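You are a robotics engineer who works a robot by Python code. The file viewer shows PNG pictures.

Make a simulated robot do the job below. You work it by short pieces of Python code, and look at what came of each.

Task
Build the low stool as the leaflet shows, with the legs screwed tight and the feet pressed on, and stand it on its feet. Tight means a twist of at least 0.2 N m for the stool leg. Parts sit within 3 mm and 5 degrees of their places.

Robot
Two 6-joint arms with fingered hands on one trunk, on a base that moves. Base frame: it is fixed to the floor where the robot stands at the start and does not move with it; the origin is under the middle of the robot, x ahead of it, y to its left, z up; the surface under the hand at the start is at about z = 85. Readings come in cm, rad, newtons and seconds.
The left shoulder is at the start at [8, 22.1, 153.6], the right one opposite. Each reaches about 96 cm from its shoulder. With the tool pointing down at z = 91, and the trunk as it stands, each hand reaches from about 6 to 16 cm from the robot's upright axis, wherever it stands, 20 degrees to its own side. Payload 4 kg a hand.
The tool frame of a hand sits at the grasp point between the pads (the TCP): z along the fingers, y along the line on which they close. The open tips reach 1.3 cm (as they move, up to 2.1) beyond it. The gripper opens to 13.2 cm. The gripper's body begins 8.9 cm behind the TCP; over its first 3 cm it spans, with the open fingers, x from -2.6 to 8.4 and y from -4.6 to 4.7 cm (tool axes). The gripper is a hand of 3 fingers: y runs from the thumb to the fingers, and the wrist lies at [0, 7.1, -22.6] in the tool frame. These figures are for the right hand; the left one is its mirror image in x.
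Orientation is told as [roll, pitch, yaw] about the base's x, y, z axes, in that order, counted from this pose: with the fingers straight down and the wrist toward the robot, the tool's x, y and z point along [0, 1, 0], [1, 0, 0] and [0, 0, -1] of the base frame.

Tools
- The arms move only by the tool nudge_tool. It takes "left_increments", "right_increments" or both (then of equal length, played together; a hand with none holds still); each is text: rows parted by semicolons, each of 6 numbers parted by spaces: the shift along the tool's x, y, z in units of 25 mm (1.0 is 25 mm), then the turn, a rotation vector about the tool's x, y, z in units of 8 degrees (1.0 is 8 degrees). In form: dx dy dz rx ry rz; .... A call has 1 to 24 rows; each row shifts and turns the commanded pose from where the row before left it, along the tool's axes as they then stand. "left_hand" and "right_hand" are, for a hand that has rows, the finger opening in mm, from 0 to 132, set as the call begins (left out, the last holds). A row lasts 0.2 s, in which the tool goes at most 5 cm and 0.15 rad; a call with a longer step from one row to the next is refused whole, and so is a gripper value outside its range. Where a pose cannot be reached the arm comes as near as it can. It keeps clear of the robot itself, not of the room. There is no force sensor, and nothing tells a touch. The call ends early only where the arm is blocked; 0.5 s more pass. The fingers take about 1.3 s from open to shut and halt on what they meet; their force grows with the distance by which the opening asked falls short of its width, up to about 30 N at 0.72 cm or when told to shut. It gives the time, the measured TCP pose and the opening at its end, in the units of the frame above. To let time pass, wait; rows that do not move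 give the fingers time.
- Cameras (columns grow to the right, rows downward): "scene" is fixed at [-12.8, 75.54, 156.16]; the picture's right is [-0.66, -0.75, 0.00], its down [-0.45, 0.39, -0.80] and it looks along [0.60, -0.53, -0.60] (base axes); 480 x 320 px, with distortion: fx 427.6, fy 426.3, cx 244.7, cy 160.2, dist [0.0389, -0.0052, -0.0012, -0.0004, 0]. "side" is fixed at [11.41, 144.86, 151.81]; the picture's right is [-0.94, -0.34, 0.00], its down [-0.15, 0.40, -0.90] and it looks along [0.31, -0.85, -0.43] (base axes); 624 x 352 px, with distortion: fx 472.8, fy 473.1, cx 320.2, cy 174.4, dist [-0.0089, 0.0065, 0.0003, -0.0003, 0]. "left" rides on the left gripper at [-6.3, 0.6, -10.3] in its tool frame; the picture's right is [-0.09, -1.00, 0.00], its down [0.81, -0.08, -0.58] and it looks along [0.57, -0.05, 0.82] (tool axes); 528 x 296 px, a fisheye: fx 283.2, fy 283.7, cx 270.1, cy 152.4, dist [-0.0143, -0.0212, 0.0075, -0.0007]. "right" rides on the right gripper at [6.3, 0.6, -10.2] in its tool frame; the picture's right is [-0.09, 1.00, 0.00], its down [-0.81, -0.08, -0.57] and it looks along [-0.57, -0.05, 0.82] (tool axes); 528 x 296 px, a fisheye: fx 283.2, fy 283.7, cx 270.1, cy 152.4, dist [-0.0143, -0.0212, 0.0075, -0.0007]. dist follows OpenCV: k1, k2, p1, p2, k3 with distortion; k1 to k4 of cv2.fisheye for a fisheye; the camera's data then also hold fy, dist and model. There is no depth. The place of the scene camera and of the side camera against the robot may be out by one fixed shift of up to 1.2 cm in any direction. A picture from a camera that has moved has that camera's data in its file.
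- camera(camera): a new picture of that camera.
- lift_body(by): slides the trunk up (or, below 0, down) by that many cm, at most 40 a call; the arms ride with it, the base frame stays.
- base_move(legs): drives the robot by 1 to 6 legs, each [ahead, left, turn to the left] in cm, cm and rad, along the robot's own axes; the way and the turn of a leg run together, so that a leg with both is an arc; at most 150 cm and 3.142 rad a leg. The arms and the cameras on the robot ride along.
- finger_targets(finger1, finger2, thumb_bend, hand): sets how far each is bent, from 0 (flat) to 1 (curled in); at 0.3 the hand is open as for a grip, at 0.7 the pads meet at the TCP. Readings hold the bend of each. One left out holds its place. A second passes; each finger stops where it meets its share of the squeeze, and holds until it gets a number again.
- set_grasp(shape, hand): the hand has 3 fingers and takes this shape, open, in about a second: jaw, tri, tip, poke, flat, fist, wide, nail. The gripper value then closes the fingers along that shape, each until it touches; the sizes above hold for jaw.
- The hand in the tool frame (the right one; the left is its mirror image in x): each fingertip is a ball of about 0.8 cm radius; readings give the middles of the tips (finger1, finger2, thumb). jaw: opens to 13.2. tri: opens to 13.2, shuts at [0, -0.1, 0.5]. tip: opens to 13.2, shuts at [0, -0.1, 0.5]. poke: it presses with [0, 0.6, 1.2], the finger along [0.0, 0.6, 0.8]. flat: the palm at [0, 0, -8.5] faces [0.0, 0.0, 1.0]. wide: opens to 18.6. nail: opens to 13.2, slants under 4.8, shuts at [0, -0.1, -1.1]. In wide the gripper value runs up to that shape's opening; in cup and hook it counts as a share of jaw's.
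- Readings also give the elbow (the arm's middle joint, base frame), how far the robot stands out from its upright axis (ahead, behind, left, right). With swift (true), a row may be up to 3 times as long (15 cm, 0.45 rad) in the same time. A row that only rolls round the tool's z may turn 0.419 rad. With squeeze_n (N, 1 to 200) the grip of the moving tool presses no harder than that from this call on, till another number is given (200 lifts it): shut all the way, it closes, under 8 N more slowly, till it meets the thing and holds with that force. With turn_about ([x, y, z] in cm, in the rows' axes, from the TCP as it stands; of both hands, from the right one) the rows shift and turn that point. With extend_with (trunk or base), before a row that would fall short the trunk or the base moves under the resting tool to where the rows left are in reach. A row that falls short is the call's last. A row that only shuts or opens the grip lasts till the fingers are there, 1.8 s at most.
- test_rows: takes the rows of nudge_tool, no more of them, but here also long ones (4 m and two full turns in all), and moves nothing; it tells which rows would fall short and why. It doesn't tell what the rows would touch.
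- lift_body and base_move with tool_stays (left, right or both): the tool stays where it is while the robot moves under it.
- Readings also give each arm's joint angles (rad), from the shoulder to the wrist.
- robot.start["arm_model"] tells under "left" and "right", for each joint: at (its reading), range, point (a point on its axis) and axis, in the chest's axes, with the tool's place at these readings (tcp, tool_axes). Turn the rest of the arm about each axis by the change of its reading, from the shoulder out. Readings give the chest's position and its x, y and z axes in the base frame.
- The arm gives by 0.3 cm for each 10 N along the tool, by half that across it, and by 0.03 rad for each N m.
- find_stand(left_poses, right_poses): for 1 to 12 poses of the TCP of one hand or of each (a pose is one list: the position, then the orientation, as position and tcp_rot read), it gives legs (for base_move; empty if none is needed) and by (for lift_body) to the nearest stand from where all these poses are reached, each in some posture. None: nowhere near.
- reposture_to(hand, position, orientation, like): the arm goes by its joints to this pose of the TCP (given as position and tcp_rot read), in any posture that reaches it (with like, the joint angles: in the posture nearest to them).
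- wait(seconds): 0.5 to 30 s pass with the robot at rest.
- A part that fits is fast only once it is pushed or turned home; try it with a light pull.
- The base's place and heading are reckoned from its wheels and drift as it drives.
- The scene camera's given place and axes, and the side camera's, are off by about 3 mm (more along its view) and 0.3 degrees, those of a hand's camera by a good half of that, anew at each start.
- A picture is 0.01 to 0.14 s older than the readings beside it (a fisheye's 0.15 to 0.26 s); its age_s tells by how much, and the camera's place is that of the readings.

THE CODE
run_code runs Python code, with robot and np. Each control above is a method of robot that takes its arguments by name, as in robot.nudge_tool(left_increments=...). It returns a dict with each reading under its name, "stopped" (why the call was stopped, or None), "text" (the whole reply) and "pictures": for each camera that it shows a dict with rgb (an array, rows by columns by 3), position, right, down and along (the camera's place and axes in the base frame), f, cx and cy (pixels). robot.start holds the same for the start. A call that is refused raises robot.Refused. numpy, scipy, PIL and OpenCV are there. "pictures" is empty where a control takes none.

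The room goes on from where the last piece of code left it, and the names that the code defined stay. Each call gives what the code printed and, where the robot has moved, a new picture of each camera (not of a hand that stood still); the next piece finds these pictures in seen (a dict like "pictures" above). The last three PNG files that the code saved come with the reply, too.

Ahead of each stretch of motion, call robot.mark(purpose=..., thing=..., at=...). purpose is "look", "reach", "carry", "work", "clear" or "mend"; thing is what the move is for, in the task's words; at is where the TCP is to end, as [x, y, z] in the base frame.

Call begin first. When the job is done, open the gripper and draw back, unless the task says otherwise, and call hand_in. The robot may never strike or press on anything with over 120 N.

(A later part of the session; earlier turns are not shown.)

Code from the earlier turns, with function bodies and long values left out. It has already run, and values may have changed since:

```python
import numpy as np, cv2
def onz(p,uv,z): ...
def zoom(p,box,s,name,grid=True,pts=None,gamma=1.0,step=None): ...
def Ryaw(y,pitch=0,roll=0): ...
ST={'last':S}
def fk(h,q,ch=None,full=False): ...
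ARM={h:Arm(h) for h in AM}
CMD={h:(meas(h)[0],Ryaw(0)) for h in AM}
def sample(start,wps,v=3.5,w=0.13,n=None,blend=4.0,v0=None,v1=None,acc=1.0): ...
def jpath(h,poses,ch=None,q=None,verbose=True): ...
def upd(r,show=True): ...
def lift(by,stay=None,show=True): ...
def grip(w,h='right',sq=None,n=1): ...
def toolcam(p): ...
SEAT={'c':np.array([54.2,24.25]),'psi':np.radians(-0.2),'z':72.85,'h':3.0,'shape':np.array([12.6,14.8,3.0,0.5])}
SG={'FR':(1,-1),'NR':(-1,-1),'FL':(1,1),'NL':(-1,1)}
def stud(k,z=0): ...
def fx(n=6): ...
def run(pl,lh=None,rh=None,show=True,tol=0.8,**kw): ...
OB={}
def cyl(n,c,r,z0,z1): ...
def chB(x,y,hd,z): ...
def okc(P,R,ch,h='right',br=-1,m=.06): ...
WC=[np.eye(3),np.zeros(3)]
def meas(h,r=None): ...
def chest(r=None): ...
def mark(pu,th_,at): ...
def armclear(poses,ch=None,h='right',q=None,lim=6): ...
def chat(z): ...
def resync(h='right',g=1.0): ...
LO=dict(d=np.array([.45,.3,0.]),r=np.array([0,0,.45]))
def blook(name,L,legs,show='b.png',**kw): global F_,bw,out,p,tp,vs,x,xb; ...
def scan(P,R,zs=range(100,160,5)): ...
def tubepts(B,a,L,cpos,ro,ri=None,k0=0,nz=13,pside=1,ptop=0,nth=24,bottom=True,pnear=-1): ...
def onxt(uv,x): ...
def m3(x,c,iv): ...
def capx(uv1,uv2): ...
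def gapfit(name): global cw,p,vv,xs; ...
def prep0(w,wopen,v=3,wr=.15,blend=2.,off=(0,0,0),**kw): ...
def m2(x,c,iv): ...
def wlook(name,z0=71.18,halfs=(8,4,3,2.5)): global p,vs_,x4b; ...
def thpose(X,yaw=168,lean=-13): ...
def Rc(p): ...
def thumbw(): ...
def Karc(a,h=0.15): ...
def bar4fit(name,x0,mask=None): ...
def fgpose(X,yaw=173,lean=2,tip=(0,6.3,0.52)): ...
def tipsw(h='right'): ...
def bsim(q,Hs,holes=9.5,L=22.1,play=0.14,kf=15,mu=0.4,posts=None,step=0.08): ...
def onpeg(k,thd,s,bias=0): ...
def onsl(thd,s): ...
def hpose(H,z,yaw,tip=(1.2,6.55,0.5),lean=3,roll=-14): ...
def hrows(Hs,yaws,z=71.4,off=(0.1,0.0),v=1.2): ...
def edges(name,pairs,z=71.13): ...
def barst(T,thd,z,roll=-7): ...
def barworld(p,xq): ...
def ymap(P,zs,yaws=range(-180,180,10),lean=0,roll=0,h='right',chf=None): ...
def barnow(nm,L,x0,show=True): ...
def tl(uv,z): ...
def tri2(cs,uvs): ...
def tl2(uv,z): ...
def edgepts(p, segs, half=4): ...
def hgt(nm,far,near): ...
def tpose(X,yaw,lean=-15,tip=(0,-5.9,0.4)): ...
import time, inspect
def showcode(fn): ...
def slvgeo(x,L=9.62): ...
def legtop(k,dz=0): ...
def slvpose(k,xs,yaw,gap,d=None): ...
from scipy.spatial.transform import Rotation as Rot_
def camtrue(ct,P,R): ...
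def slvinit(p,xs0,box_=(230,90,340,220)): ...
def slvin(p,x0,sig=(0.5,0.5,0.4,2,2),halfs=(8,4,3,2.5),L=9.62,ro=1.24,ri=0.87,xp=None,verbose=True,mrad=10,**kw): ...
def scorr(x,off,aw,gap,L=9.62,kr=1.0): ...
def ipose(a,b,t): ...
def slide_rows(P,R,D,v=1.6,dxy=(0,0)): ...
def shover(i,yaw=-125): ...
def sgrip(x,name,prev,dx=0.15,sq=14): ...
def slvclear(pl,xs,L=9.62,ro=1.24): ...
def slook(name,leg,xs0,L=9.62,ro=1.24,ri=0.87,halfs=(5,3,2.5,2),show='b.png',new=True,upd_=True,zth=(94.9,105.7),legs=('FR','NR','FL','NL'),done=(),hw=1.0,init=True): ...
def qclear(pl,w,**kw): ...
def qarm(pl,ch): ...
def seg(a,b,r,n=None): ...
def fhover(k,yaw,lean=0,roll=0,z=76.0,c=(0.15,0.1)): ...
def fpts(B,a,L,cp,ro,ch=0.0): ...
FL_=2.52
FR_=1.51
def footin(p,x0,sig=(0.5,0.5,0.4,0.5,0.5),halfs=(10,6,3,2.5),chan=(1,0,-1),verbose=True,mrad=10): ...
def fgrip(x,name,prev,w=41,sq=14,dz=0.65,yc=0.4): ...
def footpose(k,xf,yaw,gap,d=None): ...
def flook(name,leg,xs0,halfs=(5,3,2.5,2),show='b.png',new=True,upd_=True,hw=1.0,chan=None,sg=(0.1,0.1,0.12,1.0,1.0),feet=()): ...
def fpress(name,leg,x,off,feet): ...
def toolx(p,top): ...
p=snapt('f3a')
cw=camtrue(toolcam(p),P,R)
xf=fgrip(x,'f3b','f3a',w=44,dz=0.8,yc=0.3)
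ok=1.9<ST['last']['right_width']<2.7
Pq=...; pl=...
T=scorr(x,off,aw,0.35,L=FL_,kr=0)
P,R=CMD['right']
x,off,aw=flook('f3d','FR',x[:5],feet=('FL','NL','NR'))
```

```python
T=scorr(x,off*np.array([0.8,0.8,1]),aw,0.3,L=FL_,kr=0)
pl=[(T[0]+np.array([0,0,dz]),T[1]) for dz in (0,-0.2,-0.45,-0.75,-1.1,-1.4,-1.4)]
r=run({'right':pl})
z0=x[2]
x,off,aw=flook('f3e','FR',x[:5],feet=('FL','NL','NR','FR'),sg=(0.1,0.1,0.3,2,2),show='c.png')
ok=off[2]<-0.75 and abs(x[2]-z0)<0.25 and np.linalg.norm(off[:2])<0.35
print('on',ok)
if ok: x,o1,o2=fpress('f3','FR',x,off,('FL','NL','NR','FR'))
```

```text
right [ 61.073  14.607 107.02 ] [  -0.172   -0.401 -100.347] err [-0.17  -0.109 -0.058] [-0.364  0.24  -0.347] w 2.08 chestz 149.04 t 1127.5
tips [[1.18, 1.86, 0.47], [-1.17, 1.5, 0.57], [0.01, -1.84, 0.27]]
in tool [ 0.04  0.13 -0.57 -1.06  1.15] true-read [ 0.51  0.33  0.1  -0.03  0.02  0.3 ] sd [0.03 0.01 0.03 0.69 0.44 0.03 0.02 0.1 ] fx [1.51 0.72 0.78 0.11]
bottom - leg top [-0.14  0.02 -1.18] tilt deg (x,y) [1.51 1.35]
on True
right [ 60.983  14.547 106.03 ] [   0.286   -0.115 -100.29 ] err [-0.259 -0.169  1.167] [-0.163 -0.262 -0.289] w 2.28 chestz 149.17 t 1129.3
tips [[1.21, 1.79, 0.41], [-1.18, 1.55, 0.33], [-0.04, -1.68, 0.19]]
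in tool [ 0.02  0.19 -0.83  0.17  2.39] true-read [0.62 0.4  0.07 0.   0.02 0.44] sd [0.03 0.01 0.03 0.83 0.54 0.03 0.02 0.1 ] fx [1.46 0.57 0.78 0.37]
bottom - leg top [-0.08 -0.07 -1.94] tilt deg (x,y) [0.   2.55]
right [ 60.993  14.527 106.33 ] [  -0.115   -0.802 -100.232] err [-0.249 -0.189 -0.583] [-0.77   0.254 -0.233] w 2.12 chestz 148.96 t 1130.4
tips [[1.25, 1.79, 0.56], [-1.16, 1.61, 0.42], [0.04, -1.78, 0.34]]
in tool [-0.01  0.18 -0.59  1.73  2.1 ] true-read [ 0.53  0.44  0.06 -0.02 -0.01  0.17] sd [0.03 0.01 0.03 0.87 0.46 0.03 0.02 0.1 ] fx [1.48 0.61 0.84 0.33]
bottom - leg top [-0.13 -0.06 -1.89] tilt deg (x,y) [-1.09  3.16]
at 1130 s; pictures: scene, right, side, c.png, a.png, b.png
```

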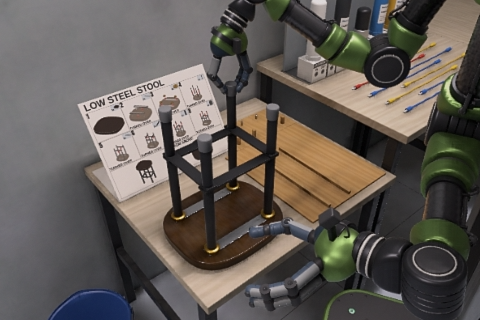

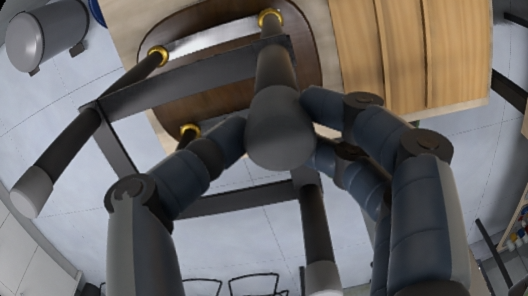

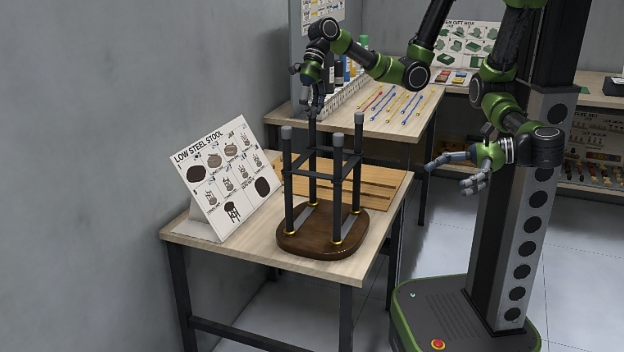

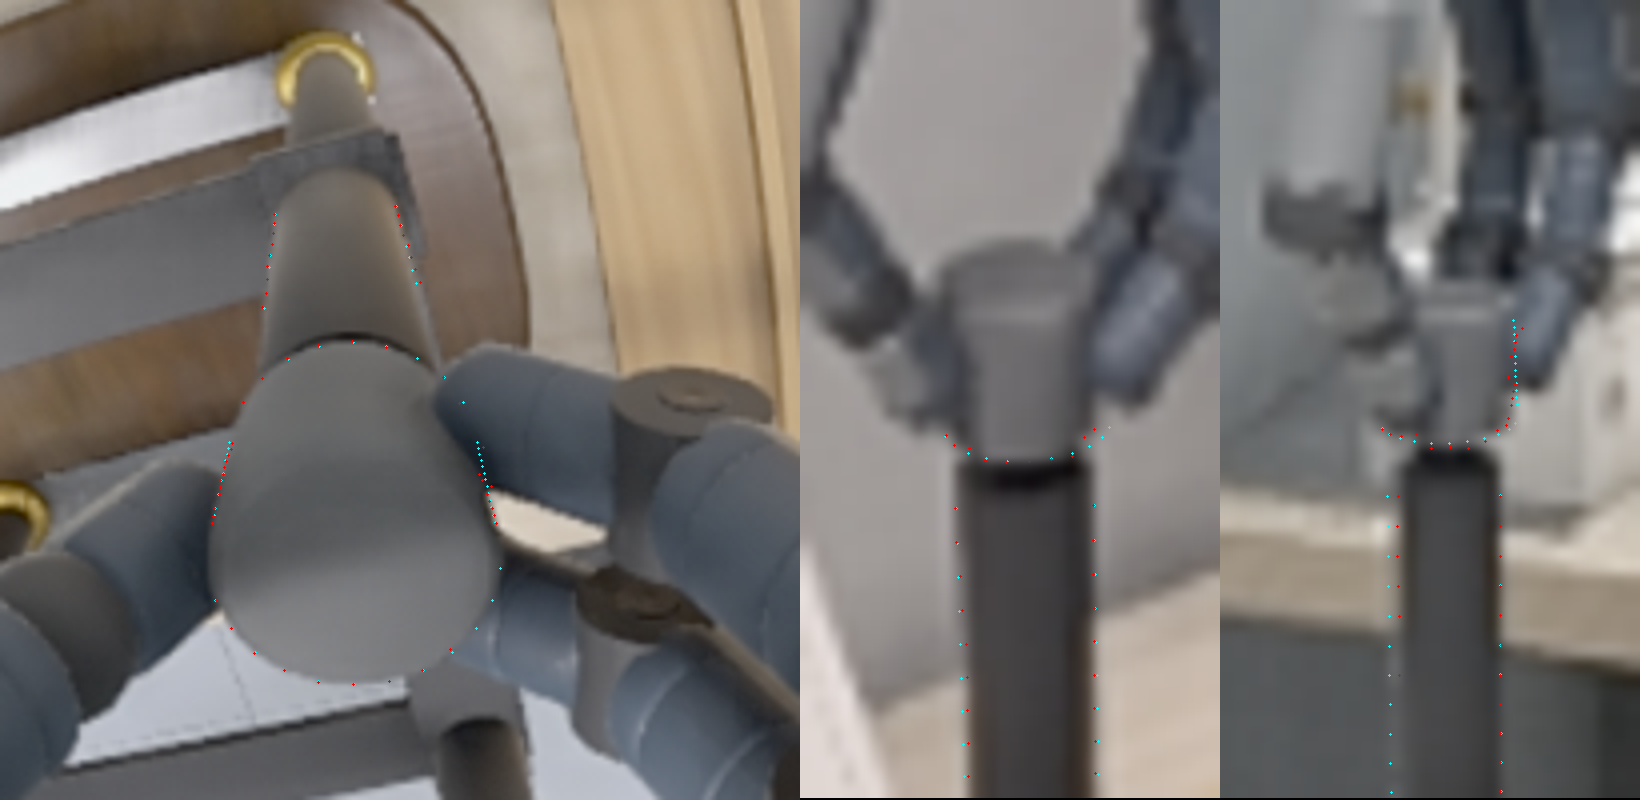

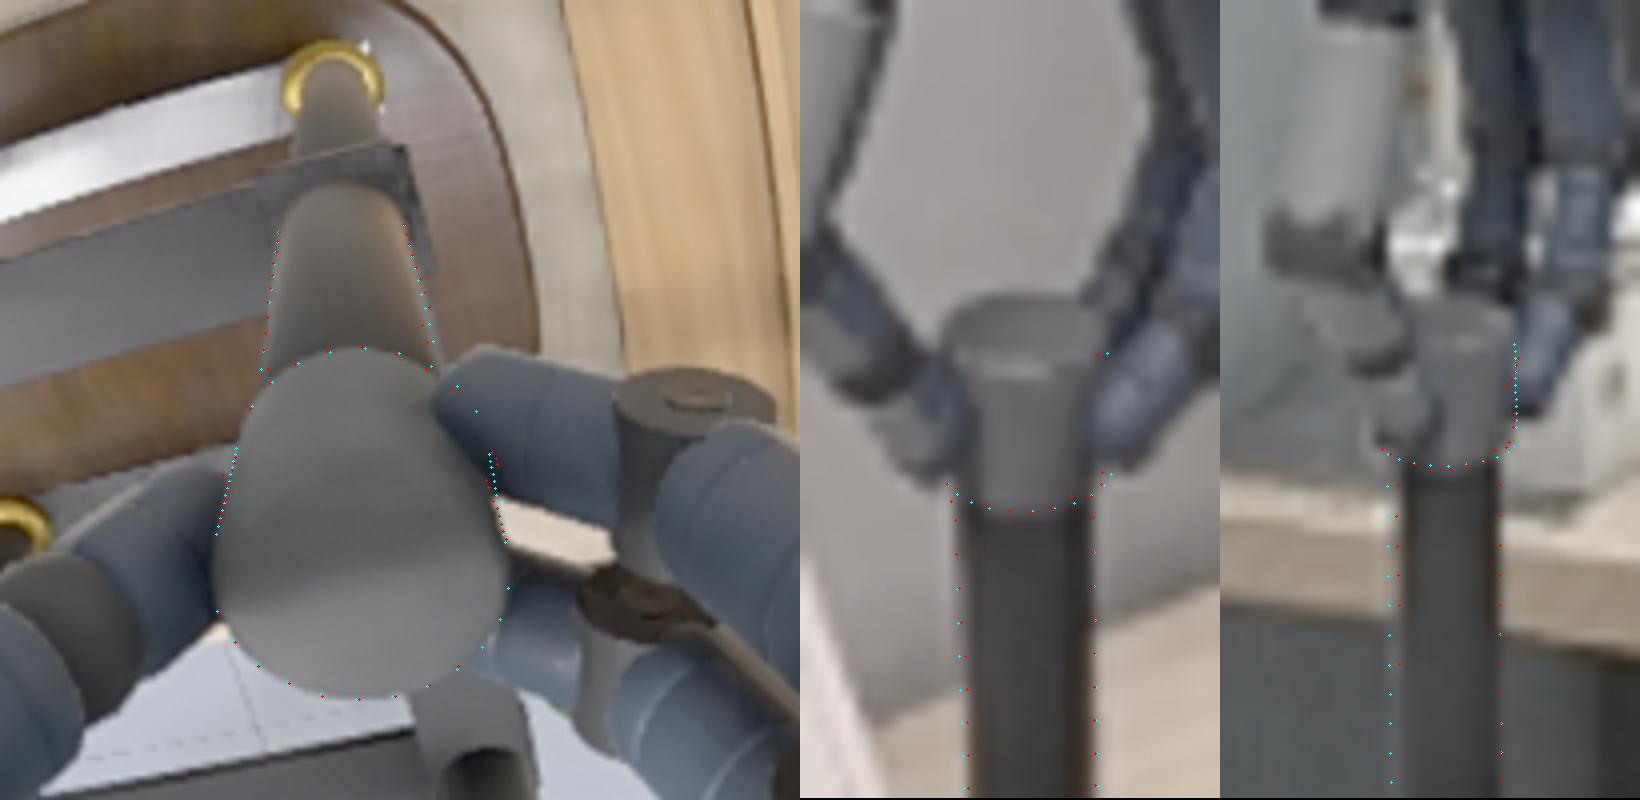

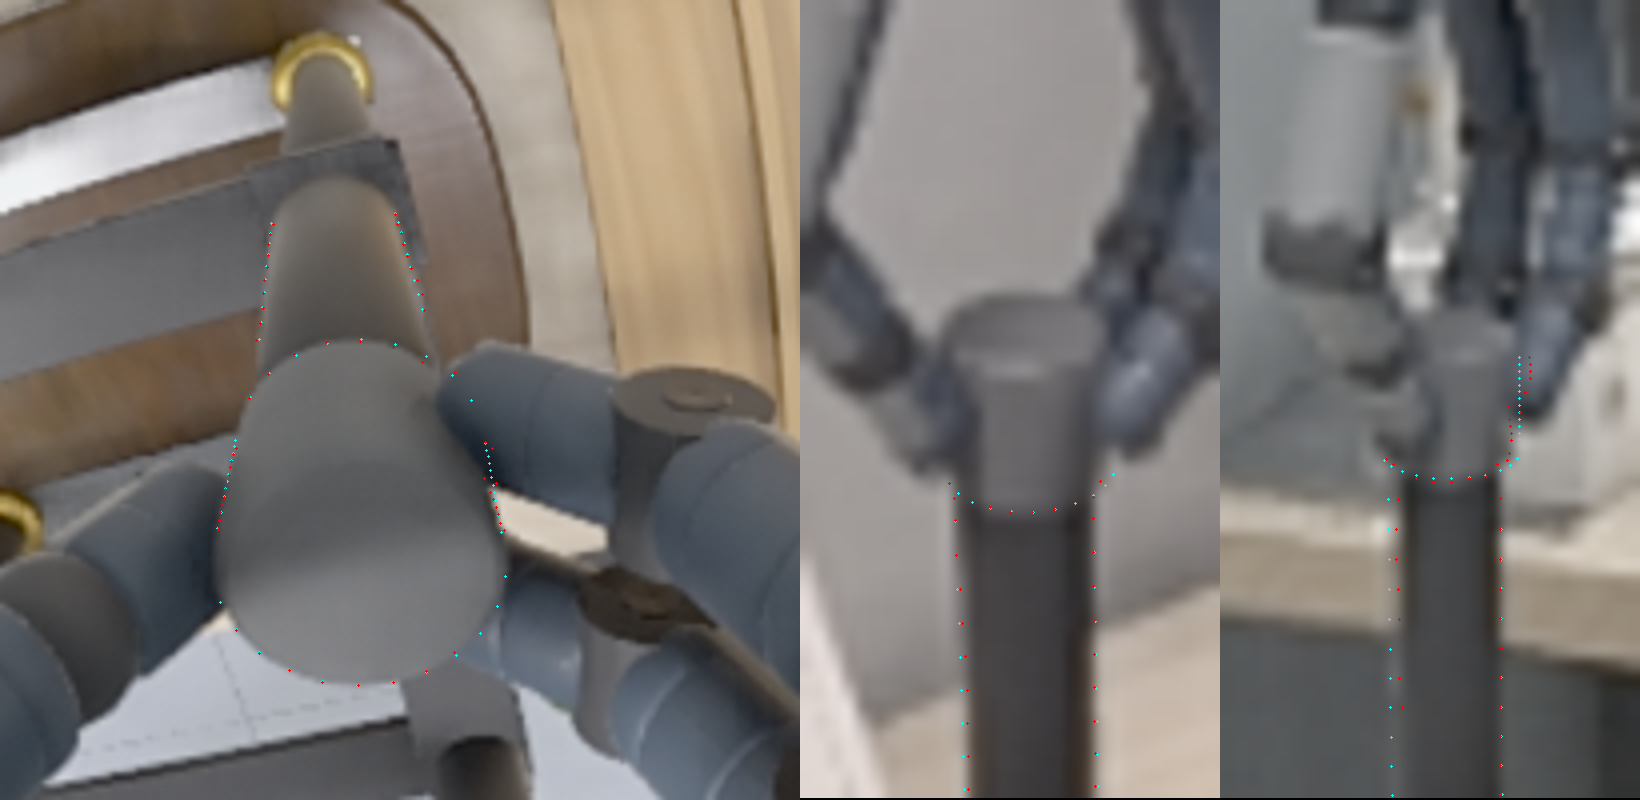

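```python
mark('clear','foot',[61,14.6,106.4])
P,R=CMD['right']
r=run({'right':[(P+np.array([0,0,-0.5]),R)]*3},rh=50,show=False)
cyl('FFR',stud('FR',0)[:2],1.52,104.2,107.5)
F_=fx()
zoom(F_['scene'],(70,55,300,285),6,'a.png',grid=False,gamma=0.75)
zoom(F_['side'],(170,100,400,275),6,'b.png',grid=False,gamma=0.75)
print(robot.start['arm_model'])
print(SEAT, SG)
```

```text
{'left': {'at': [0.07959, 0.89553, 0.0, 0.26756, -0.05306, -1.8572, -0.0761], 'range': [[-1.8675, 1.8675], [-1.15192, 2.16421], [0.0, 0.0], [0.03491, 2.56563], [-2.86234, 2.86234], [-2.00713, 2.00713], [-3.00197, 3.00197]], 'point': [[7.4, 22.11, 10.4], [7.44, 22.11, 0.04], [16.22, 22.81, -6.96], [39.05, 24.62, -20.33], [47.6, 25.3, -28.12], [68.91, 26.99, -37.26], [64.44, 26.99, -42.65]], 'axis': [[-0.0037, 0.0002, 1.0], [0.0794, -0.9968, 0.0005], [0.0, 0.0, 0.0], [0.0794, -0.9968, 0.0005], [-0.9166, -0.0729, 0.3932], [0.0585, -0.9971, -0.0483], [0.6384, 0.0002, 0.7697]], 'slides': [False, False, False, False, False, False, False], 'tcp': [61.97, 26.99, -59.86], 'tool_axes': [[0.0, 1.0, -0.0003], [1.0, 0.0, 0.0057], [0.0057, -0.0003, -1.0]]}, 'right': {'at': [0.20909, 0.62291, 0.0, 0.71855, -0.14835, -2.02214, -0.22654], 'range': [[-1.8675, 1.8675], [-1.15192, 2.16421], [0.0, 0.0], [0.03491, 2.56563], [-2.86234, 2.86234], [-2.00713, 2.00713], [-3.00197, 3.00197]], 'point': [[7.4, -22.05, 10.41], [7.44, -22.05, 0.05], [13.89, -23.42, -9.07], [31.96, -27.24, -28.1], [41.56, -29.28, -34.25], [63.74, -33.98, -39.45], [59.27, -33.98, -44.84]], 'axis': [[0.0037, -0.0002, -1.0], [-0.2076, -0.9782, -0.0006], [0.0, 0.0, 0.0], [-0.2076, -0.9782, -0.0006], [0.9535, -0.2022, -0.2237], [-0.173, -0.9744, 0.1435], [-0.6381, -0.0001, -0.77]], 'slides': [False, False, False, False, False, False, False], 'tcp': [56.81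, -33.98, -62.06], 'tool_axes': [[0.0, 1.0, -0.0002], [1.0, 0.0, 0.0061], [0.0061, -0.0002, -1.0]]}}
{'c': array([54.2 , 24.25]), 'psi': np.float64(-0.003490658503988659), 'z': 72.85, 'h': 3.0, 'shape': array([13.424, 15.413,  2.979,  0.522])} {'FR': (1, -1), 'NR': (-1, -1), 'FL': (1, 1), 'NL': (-1, 1)}
at 1132 s; pictures: scene, right, side, a.png, b.png
```

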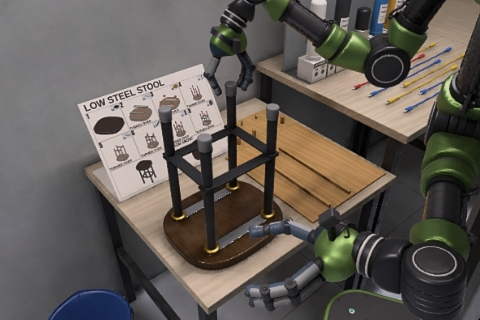

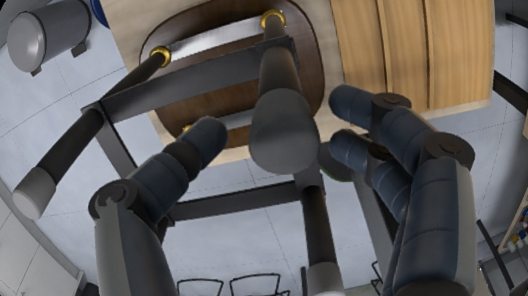

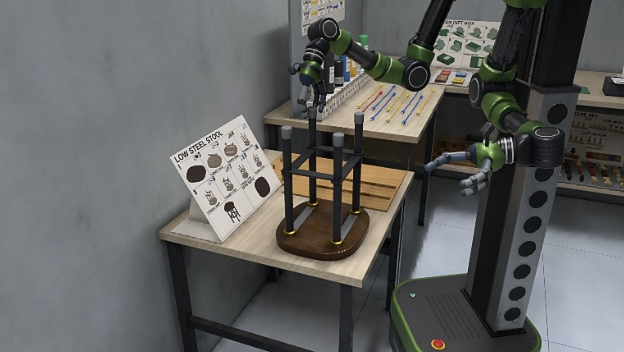

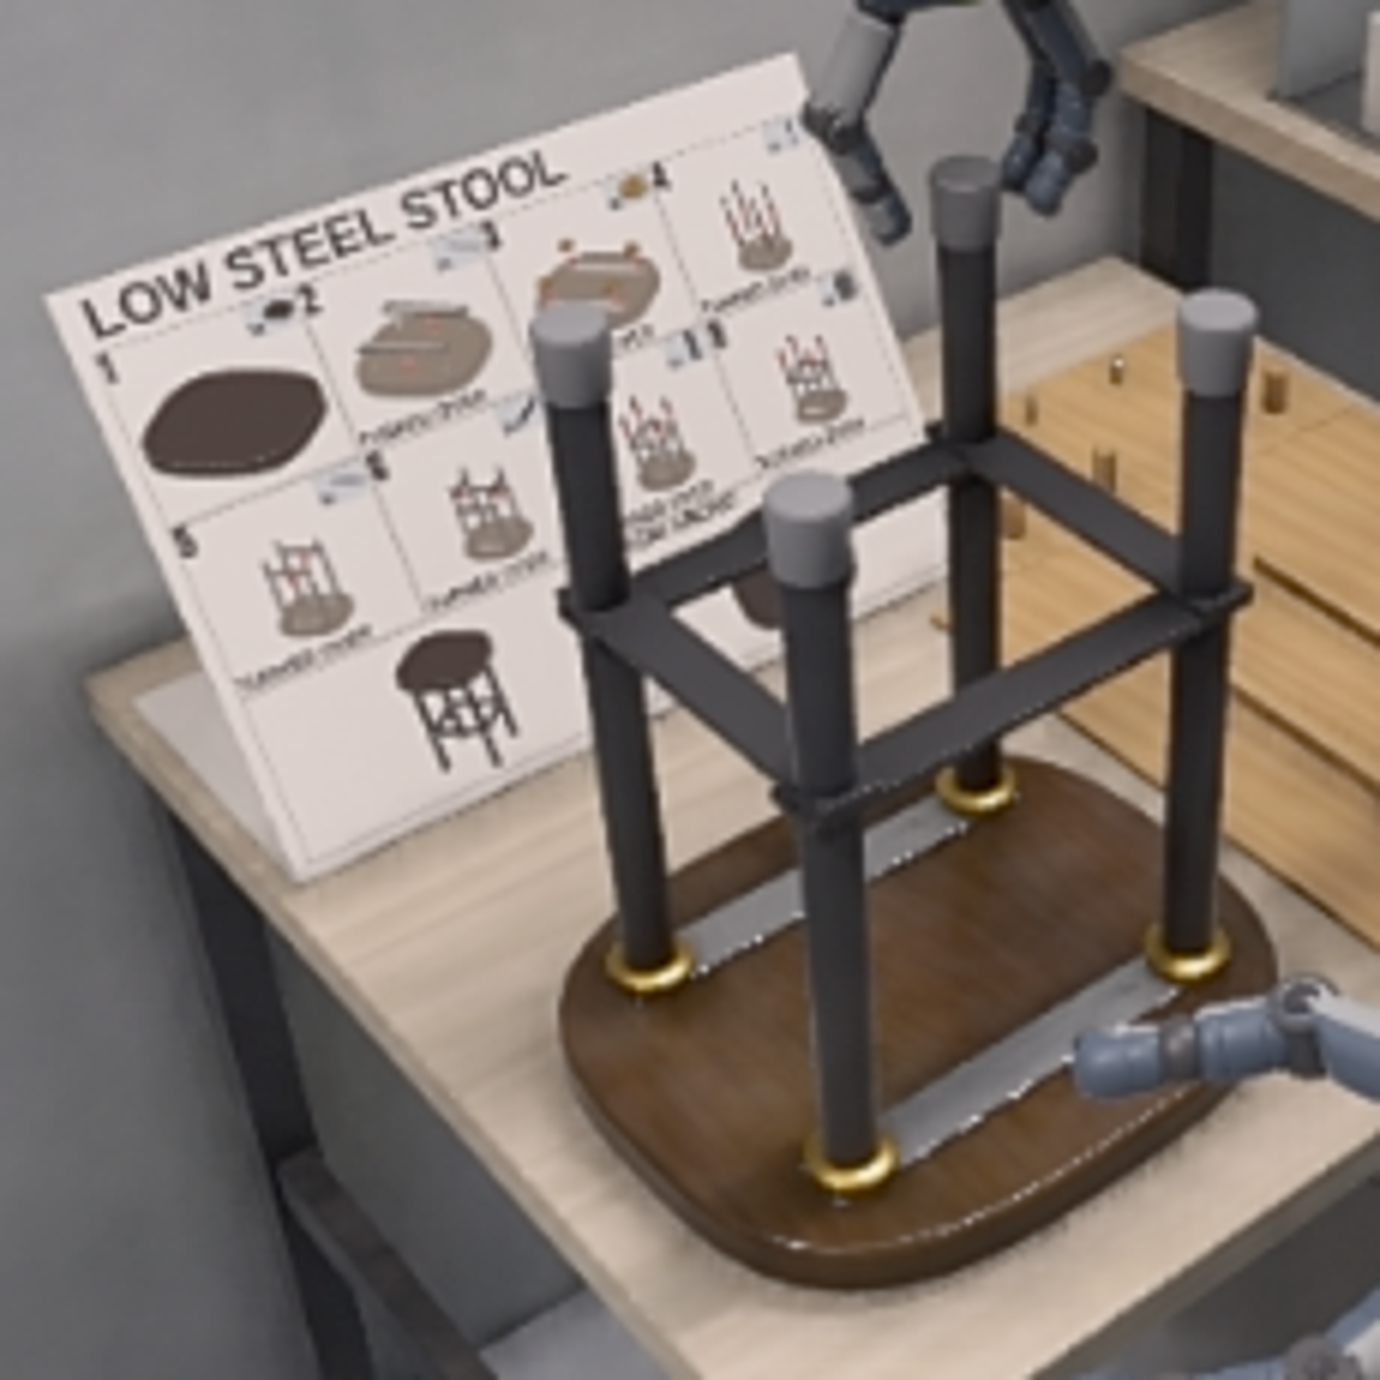

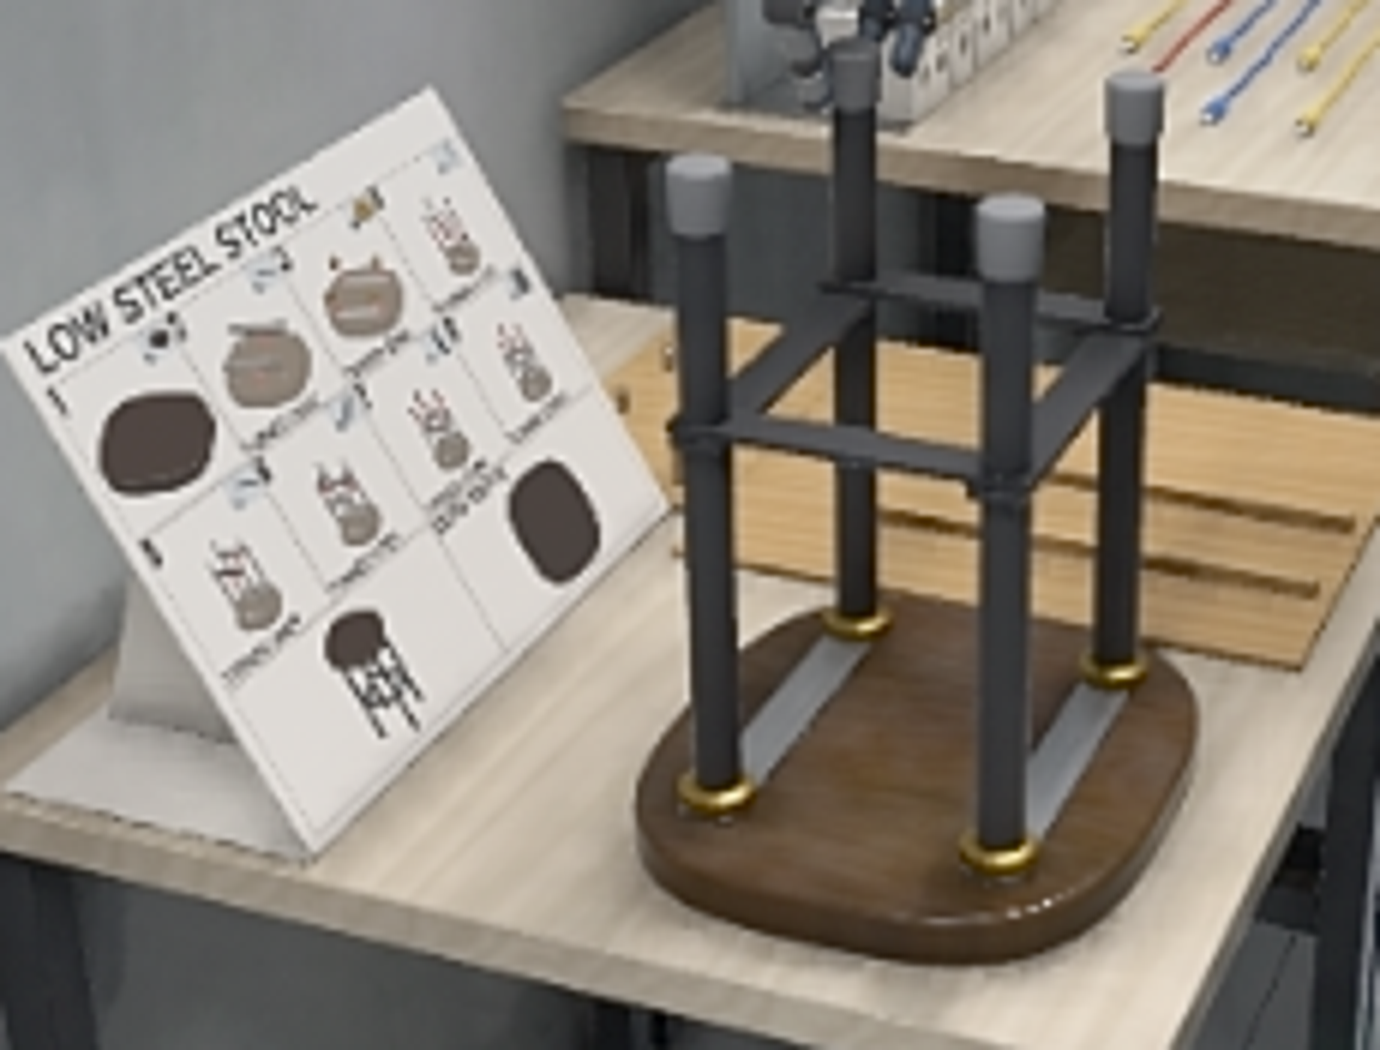

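```python
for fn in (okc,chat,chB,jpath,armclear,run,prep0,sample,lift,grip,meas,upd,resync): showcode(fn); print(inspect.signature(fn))
for h in ('left','right'):
    P,R=meas(h); print(h,np.round(P,1),ST['last'][h+'_joint angles'],okc(P,R,chest(),h),okc(P,R,chest(),h,br=1))
print(ST['last']['chest position'],ST['last']['robot x, y, heading'],ST['last']['stands out'])
```

```text
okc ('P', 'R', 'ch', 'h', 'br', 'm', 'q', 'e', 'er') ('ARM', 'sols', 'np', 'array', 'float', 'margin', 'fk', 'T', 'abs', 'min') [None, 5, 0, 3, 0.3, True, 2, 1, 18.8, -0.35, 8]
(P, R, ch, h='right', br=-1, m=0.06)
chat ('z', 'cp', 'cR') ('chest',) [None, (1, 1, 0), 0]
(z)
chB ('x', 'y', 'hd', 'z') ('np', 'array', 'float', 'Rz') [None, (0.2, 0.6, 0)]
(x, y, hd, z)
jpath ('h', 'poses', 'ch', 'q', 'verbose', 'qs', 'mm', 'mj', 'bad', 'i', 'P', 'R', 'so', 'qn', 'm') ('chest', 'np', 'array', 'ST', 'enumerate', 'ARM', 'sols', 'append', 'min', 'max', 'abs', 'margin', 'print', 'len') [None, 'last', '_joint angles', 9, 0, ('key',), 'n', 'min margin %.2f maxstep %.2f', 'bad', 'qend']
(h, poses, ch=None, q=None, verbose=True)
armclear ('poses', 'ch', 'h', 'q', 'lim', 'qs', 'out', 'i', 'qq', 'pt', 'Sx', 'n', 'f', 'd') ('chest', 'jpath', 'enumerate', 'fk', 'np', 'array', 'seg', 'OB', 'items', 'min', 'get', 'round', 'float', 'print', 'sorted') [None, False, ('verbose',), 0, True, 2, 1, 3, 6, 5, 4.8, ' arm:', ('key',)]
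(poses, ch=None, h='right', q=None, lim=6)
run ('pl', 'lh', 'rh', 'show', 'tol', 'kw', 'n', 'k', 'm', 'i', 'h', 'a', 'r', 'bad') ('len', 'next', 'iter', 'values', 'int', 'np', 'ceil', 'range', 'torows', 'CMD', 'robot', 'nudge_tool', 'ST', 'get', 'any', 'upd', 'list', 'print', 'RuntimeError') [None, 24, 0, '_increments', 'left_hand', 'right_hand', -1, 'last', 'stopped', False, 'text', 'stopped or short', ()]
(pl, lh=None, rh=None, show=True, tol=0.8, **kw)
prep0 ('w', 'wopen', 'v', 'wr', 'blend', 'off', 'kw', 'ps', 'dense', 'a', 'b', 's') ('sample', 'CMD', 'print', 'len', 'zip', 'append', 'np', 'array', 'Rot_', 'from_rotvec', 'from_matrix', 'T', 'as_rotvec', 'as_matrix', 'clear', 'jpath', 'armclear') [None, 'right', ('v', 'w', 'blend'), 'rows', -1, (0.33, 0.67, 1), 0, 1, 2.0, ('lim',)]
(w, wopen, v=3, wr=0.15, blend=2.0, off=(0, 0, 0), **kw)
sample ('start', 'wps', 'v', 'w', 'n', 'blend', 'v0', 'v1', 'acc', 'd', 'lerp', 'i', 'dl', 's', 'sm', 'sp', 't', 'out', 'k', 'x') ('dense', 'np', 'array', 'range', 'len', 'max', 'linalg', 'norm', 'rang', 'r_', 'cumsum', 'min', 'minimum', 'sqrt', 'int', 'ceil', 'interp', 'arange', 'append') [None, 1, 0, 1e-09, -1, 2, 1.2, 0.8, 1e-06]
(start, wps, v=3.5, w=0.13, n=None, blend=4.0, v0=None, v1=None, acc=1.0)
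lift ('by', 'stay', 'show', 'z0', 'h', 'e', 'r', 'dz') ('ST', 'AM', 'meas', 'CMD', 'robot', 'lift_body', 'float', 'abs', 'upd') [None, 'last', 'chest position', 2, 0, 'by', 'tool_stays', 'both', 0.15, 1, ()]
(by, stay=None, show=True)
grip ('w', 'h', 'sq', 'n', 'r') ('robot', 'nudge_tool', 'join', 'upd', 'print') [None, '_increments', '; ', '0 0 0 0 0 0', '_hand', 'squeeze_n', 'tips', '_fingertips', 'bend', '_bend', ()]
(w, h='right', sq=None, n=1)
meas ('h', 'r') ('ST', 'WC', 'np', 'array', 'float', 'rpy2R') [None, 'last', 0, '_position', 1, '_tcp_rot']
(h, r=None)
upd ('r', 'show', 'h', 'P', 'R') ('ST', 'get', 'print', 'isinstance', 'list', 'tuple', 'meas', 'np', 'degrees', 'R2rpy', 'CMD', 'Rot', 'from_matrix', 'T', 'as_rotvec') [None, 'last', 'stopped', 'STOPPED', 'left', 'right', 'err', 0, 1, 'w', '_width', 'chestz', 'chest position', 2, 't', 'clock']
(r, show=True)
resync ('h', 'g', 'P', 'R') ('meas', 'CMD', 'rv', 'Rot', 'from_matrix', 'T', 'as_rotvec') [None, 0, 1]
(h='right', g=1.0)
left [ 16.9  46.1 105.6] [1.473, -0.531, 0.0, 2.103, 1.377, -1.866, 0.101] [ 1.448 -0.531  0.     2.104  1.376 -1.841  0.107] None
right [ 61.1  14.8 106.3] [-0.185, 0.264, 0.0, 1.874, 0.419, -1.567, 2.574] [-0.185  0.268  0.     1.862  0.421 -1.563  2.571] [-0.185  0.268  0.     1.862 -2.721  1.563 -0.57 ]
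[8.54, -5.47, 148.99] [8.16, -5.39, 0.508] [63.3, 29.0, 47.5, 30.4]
at 1132 s; pictures: none, as the robot has not moved
```

```python
print(type(ARM), type(ARM['right']) if isinstance(ARM,dict) else '')
A=ARM['right']
print([a for a in dir(A) if not a.startswith('__')])
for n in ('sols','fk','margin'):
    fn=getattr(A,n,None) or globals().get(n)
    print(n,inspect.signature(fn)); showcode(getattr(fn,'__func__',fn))
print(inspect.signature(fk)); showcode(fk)
P,R=meas('right'); t=time.time(); so=A.sols(P,R,chest()); print(time.time()-t, so)
print(fk('right',so[0],chest(),True))
print(WC)
```

```text
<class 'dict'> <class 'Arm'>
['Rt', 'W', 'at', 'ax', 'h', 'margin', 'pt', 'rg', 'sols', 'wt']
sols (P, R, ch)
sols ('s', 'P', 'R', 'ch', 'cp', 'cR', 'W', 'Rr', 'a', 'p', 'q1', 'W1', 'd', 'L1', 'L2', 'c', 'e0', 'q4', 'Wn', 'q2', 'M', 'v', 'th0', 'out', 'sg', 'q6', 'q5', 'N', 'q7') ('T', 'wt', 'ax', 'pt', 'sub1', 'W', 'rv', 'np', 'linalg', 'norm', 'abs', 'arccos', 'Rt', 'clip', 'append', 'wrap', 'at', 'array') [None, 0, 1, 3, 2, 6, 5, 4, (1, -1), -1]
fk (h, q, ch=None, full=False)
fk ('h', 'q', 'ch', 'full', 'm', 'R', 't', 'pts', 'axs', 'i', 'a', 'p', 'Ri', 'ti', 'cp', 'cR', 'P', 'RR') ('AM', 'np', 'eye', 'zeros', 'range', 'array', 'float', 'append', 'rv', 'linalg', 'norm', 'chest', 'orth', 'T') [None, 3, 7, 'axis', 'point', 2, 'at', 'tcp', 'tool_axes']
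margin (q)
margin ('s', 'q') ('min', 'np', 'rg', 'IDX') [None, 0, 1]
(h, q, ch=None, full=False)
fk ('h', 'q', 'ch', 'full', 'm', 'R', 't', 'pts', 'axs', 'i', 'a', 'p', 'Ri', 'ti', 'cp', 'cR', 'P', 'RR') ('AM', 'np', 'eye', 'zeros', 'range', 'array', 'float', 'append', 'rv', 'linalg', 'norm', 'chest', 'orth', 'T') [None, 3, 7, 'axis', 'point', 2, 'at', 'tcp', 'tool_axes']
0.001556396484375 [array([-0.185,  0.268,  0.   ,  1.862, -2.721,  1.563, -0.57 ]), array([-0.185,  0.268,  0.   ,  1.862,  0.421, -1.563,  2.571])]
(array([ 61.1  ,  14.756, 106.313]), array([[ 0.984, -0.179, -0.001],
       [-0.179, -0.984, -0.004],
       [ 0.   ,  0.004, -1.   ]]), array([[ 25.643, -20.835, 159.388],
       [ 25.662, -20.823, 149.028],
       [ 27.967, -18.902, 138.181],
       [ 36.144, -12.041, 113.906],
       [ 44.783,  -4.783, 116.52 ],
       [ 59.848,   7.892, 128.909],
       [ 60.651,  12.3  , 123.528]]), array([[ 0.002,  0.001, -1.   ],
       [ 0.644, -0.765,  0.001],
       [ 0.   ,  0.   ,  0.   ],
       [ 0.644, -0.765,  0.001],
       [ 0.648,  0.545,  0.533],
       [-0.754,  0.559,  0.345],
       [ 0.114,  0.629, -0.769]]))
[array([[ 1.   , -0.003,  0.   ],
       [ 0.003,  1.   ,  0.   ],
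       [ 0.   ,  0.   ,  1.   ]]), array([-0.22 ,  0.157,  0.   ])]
at 1132 s; pictures: none, as the robot has not moved
```

```python
C0=np.array([54.2,24.25]); ZTAB=70.15
uu=(stud('FR',0)-stud('NL',0))[:2]; DL=np.linalg.norm(uu)/2; uu=np.r_[uu/np.linalg.norm(uu),0]; vv=np.array([-uu[1],uu[0],0]); ZZ=np.array([0,0,1.0])
print(uu,vv,DL)
# stool surface points (true frame, as it stands now)
def stoolcloud():
    pts=[]
    for t in np.radians(np.arange(0,360,6)):
        c,s=np.cos(t),np.sin(t); n_=2.979
        x_=13.45*np.sign(c)*abs(c)**(2/n_); y_=15.45*np.sign(s)*abs(s)**(2/n_)
        for z in (70.15,72.85): pts.append([C0[0]+x_,C0[1]+y_,z])
    for k in SG:
        b=stud(k,0)
        for t in np.radians(np.arange(0,360,30)):
            pts.append([b[0]+1.5*np.cos(t),b[1]+1.5*np.sin(t),107.25])
    return np.array(pts)
SCL=stoolcloud()
def griprot(h,phi,s,psi=0):
    n=-uu if h=='right' else uu
    xa=ZZ*s*(1 if h=='right' else -1)      # s=+1: camera up
    y0=np.cross(n,xa); f_=np.radians(phi)
    z=np.cos(f_)*n+np.sin(f_)*y0; y=np.cos(f_)*y0-np.sin(f_)*n
    return np.c_[xa,y,z]
def grippose(h,phi,s,zg,zt=0.25,yt=0.0):
    R=griprot(h,phi,s); b=stud('FR' if h=='right' else 'NL',0)
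    return (np.array([b[0],b[1],zg])-R@np.array([0,yt,zt]),R)
def body(th,zg,sg,gap=2.5,dxy=(0,0),yaw=0):
    # returns Q,t with X' = Q@X+t ; sg=+1: feet swing to +v (away)
    Q=Rot_.from_rotvec(np.radians(yaw)*ZZ).as_matrix()@Rot_.from_rotvec(np.cross(ZZ,vv)*sg*np.radians(th)).as_matrix()
    c=np.r_[C0,zg]; low=((SCL-c)@Q.T)[:,2].min()
    cn=np.r_[C0+np.array(dxy),ZTAB-low+gap]
    return Q,cn-Q@c
def track(h,poses,ch,q0):
    A=ARM[h]; qs=[]; q=q0
    for P,R in poses:
        so=A.sols(P,R,ch)
        if not so: return None
        best=None
        for s_ in so:
            s_=s_.copy()
            for j in (4,6): s_[j]+=2*np.pi*np.round((q[j]-s_[j])/(2*np.pi))
            d=np.abs(s_-q).max()
            if best is None or d<best[0]: best=(d,s_)
        q=best[1]; qs.append(q)
    return np.array(qs)
IDX_=[0,1,3,4,5,6]
def margins(h,qs):
    rg=np.array(robot.start['arm_model'][h]['range'])
    return np.minimum(qs-rg[:,0],rg[:,1]-qs)[:,IDX_].min(0)
def evalflip(h,phi,s,sg,ch,zg=83.0,ths=np.arange(0,181,15),dxy=(0,0),yaw=0):
    G=grippose(h,phi,s,zg); poses=[G]
    for th in ths:
        Q,t=body(th,zg,sg,dxy=np.array(dxy)*min(1,th/60),yaw=yaw*min(1,th/60)); poses.append((Q@G[0]+t,Q@G[1]))
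    out=[]
    for q0 in ARM[h].sols(G[0],G[1],ch):
        qs=track(h,poses,ch,q0)
        if qs is None: continue
        m=margins(h,qs); out.append((m.min(),np.abs(qs[:,5]).min(),np.abs(np.diff(qs,axis=0)).max(),qs,m))
    return max(out,key=lambda o:o[0]) if out else None
t=time.time()
for sg in (1,-1):
  for chz in (115,125,135,145):
    for h in ('right','left'):
        row=[]
        for s in (1,-1):
            for phi in (10,25,40,55):
                o=evalflip(h,phi,s,sg,chat(chz))
                row.append('%5.2f'%o[0] if o else '  -  ')
            row.append('|')
        print(sg,chz,h[0],' '.join(row))
print(time.time()-t)
```

```text
[ 0.617 -0.787  0.   ] [0.787 0.617 0.   ] 12.103718436910206
1 115 r -0.41 -0.18  0.07 -0.02 | -0.36 -0.12 -0.80   -   |
1 115 l -0.28 -0.05  0.14  0.10 | -0.25 -0.01 -0.02 -0.12 |
1 125 r -0.42 -0.32 -0.19 -0.02 | -0.41 -0.48   -     -   |
1 125 l -0.52 -0.45 -0.37 -0.28 | -0.55 -0.55 -0.54 -0.53 |
1 135 r   -     -     -     -   |   -     -     -     -   |
1 135 l -0.29 -0.16 -0.07  0.08 | -0.30 -0.23   -     -   |
1 145 r   -     -     -     -   |   -     -     -     -   |
1 145 l   -     -    0.21   -   |   -     -     -     -   |
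-1 115 r -0.41 -0.18  0.07 -0.02 | -0.31 -0.09  0.13   -   |
-1 115 l -0.28 -0.05  0.21  0.11 | -0.16  0.04  0.25  0.09 |
-1 125 r -0.39 -0.19 -0.09   -   | -0.39 -0.16   -     -   |
-1 125 l -0.30 -0.07  0.10  0.00 | -0.26 -0.03  0.22  0.09 |
-1 135 r   -     -     -     -   |   -     -     -     -   |
-1 135 l -0.24 -0.05  0.11   -   | -0.30 -0.07   -     -   |
-1 145 r   -     -     -     -   |   -     -     -     -   |
-1 145 l   -     -     -     -   |   -     -     -     -   |
1.8491120338439941
at 1132 s; pictures: none, as the robot has not moved
```

```python
def armsph(h,q,ch):
    pt=fk(h,q,ch,True)[2]
    return np.array(seg(pt[2],pt[3],6,n=6)+seg(pt[3],pt[4],5.5,n=3)+seg(pt[4],pt[5],4.8,n=6))
ENV=['ntable','table','leaflet','panel','tube','gear','gear2','wall','tray']
def envclear(h,qs,ch):
    m=99;arg=None
    for i,q in enumerate(qs):
        Sx=armsph(h,q,ch)
        for k in ENV:
            d=(OB[k](Sx[:,:3])-Sx[:,3]).min()
            if d<m: m=d; arg=(k,i)
    return round(m,1),arg
res=[]
for sg in (1,-1):
  for s in (1,-1):
    for chz in (100,105,110,113,116,119,122):
        line=[]
        for h in ('right','left'):
            best=None
            for phi in (30,35,40,45,50,55):
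                o=evalflip(h,phi,s,sg,chat(chz))
                if o and (best is None or o[0]>best[1][0]): best=(phi,o)
            if best: line.append('%s phi %d m %.2f j%d j6min %.2f step %.2f clr %s'%(h[0],best[0],best[1][0],IDX_[int(np.argmin(best[1][4]))]+1,best[1][1],best[1][2],envclear(h,best[1][3],chat(chz))))
            else: line.append(h[0]+' none')
        print(sg,s,chz,' || '.join(line))
```

```text
1 1 100 r phi 45 m 0.16 j6 j6min 1.75 step 0.43 clr (np.float64(-7.2), ('table', 0)) || l phi 40 m 0.26 j6 j6min 1.65 step 0.45 clr (np.float64(5.3), ('table', 13))
1 1 105 r phi 45 m 0.14 j6 j6min 1.78 step 0.44 clr (np.float64(-7.3), ('table', 0)) || l phi 45 m 0.24 j4 j6min 1.68 step 0.47 clr (np.float64(7.4), ('table', 13))
1 1 110 r phi 45 m 0.13 j6 j6min 1.80 step 0.44 clr (np.float64(-2.7), ('table', 0)) || l phi 45 m 0.25 j6 j6min 1.69 step 0.47 clr (np.float64(9.7), ('table', 13))
1 1 113 r phi 45 m 0.12 j6 j6min 1.82 step 0.44 clr (np.float64(-0.2), ('tray', 0)) || l phi 40 m 0.20 j7 j6min 1.69 step 0.45 clr (np.float64(10.7), ('table', 0))
1 1 116 r phi 45 m 0.09 j7 j6min 1.83 step 0.44 clr (np.float64(1.7), ('tray', 0)) || l phi 35 m 0.11 j6 j6min 1.62 step 0.43 clr (np.float64(10.4), ('table', 0))
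1 1 119 r phi 50 m 0.01 j7 j6min 1.76 step 0.45 clr (np.float64(3.5), ('tray', 0)) || l phi 35 m 0.02 j7 j6min 1.63 step 0.44 clr (np.float64(10.4), ('table', 0))
1 1 122 r phi 55 m -0.07 j7 j6min 1.66 step 0.46 clr (np.float64(4.4), ('leaflet', 13)) || l phi 40 m -0.07 j7 j6min 1.71 step 0.44 clr (np.float64(10.7), ('table', 0))
1 -1 100 r phi 40 m 0.15 j6 j6min 1.77 step 0.43 clr (np.float64(-7.5), ('table', 9)) || l phi 40 m 0.24 j4 j6min 1.66 step 0.44 clr (np.float64(1.5), ('table', 0))
1 -1 105 r phi 40 m 0.09 j7 j6min 1.80 step 0.44 clr (np.float64(-4.7), ('tray', 8)) || l phi 40 m 0.26 j7 j6min 1.70 step 0.44 clr (np.float64(3.3), ('table', 0))
1 -1 110 r phi 35 m -0.01 j7 j6min 1.77 step 0.44 clr (np.float64(0.0), ('tray', 7)) || l phi 35 m 0.15 j7 j6min 1.65 step 0.43 clr (np.float64(5.6), ('table', 0))
1 -1 113 r phi 30 m -0.05 j7 j6min 1.70 step 0.44 clr (np.float64(1.2), ('leaflet', 0)) || l phi 30 m 0.08 j6 j6min 1.59 step 0.43 clr (np.float64(7.1), ('table', 0))
1 -1 116 r phi 30 m -0.76 j7 j6min 1.70 step 0.44 clr (np.float64(1.1), ('leaflet', 0)) || l phi 30 m 0.01 j7 j6min 1.59 step 0.43 clr (np.float64(8.1), ('table', 0))
1 -1 119 r phi 30 m -0.67 j7 j6min 1.70 step 0.44 clr (np.float64(1.1), ('leaflet', 0)) || l phi 30 m -0.08 j7 j6min 1.59 step 0.43 clr (np.float64(8.8), ('table', 0))
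1 -1 122 r phi 30 m -0.58 j7 j6min 1.70 step 0.44 clr (np.float64(1.2), ('leaflet', 0)) || l phi 55 m -0.62 j7 j6min 1.47 step 0.44 clr (np.float64(1.0), ('table', 7))
-1 1 100 r phi 45 m 0.16 j6 j6min 1.75 step 0.38 clr (np.float64(-7.2), ('table', 0)) || l phi 45 m 0.27 j4 j6min 1.63 step 0.37 clr (np.float64(2.1), ('table', 7))
-1 1 105 r phi 45 m 0.14 j6 j6min 1.78 step 0.39 clr (np.float64(-7.3), ('table', 0)) || l phi 45 m 0.26 j6 j6min 1.65 step 0.37 clr (np.float64(2.7), ('table', 7))
-1 1 110 r phi 45 m 0.13 j6 j6min 1.80 step 0.39 clr (np.float64(-2.7), ('table', 0)) || l phi 45 m 0.25 j6 j6min 1.67 step 0.37 clr (np.float64(3.2), ('table', 7))
-1 1 113 r phi 45 m 0.12 j6 j6min 1.82 step 0.40 clr (np.float64(-0.2), ('tray', 0)) || l phi 45 m 0.24 j6 j6min 1.68 step 0.37 clr (np.float64(3.5), ('table', 7))
-1 1 116 r phi 45 m 0.11 j6 j6min 1.83 step 0.41 clr (np.float64(1.7), ('tray', 0)) || l phi 45 m 0.23 j6 j6min 1.69 step 0.37 clr (np.float64(3.8), ('table', 7))
-1 1 119 r phi 40 m 0.06 j6 j6min 1.83 step 0.41 clr (np.float64(3.6), ('leaflet', 7)) || l phi 45 m 0.23 j6 j6min 1.70 step 0.38 clr (np.float64(4.2), ('table', 7))
-1 1 122 r phi 40 m 0.00 j7 j6min 1.83 step 0.42 clr (np.float64(3.6), ('leaflet', 7)) || l phi 40 m 0.18 j7 j6min 1.72 step 0.38 clr (np.float64(6.3), ('table', 7))
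-1 -1 100 r phi 40 m 0.19 j6 j6min 1.71 step 0.37 clr (np.float64(-6.7), ('tray', 13)) || l phi 35 m 0.29 j6 j6min 1.59 step 0.37 clr (np.float64(2.6), ('table', 0))
-1 -1 105 r phi 40 m 0.18 j6 j6min 1.75 step 0.38 clr (np.float64(-3.8), ('tray', 13)) || l phi 35 m 0.25 j6 j6min 1.61 step 0.38 clr (np.float64(4.1), ('table', 0))
-1 -1 110 r phi 40 m 0.16 j6 j6min 1.78 step 0.39 clr (np.float64(-0.8), ('leaflet', 0)) || l phi 40 m 0.28 j4 j6min 1.67 step 0.41 clr (np.float64(5.4), ('table', 0))
-1 -1 113 r phi 40 m 0.14 j6 j6min 1.80 step 0.39 clr (np.float64(-0.8), ('leaflet', 0)) || l phi 40 m 0.26 j6 j6min 1.69 step 0.42 clr (np.float64(6.4), ('table', 0))
-1 -1 116 r phi 40 m 0.13 j6 j6min 1.82 step 0.39 clr (np.float64(-0.8), ('leaflet', 0)) || l phi 40 m 0.25 j6 j6min 1.71 step 0.42 clr (np.float64(7.6), ('table', 0))
-1 -1 119 r phi 40 m 0.11 j6 j6min 1.83 step 0.40 clr (np.float64(-0.8), ('leaflet', 0)) || l phi 40 m 0.24 j6 j6min 1.72 step 0.42 clr (np.float64(8.7), ('table', 0))
-1 -1 122 r phi 35 m 0.01 j6 j6min 1.76 step 0.39 clr (np.float64(0.1), ('leaflet', 0)) || l phi 40 m 0.22 j6 j6min 1.72 step 0.41 clr (np.float64(10.0), ('table', 0))
at 1132 s; pictures: none, as the robot has not moved
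```

```python
def score(h,sg,s,ch,phis=(35,45,55),zg=83.0):
    best=None
    for phi in phis:
        o=evalflip(h,phi,s,sg,ch,ths=np.arange(0,181,30),zg=zg)
        if not o: continue
        if o[0]<0.05: continue
        c=envclear(h,o[3],ch)[0]
        sc=min(o[0],0.05*c)
        if best is None or sc>best[0]: best=(round(sc,2),phi,round(o[0],2),c)
    return best
res=[]; t=time.time()
for hd in (20,29,38):
  for dist in (52,58,64):
    for lat in (-12,-6,0,6):
      h_=np.radians(hd); f_=np.array([np.cos(h_),np.sin(h_)]); l_=np.array([-f_[1],f_[0]])
      b=C0-dist*f_+lat*l_
      for chz in (108,114,120,126):
        ch=chB(b[0],b[1],h_,chz)
        for sg,s in ((1,1),(-1,1),(-1,-1)):
            a=score('right',sg,s,ch)
            if not a: continue
            c=score('left',sg,s,ch)
            if not c: continue
            res.append((min(a[0],c[0]),hd,dist,lat,np.round(b,1).tolist(),chz,sg,s,a,c))
  print(hd,time.time()-t)
res.sort(key=lambda r_:-r_[0])
for key in ((1,1),(-1,1),(-1,-1)):
    for r_ in [r_ for r_ in res if r_[6:8]==key][:8]: print(r_)
```

```text
20 4.514275789260864
29 8.348217725753784
38 11.428655624389648
at 1132 s; pictures: none, as the robot has not moved
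```

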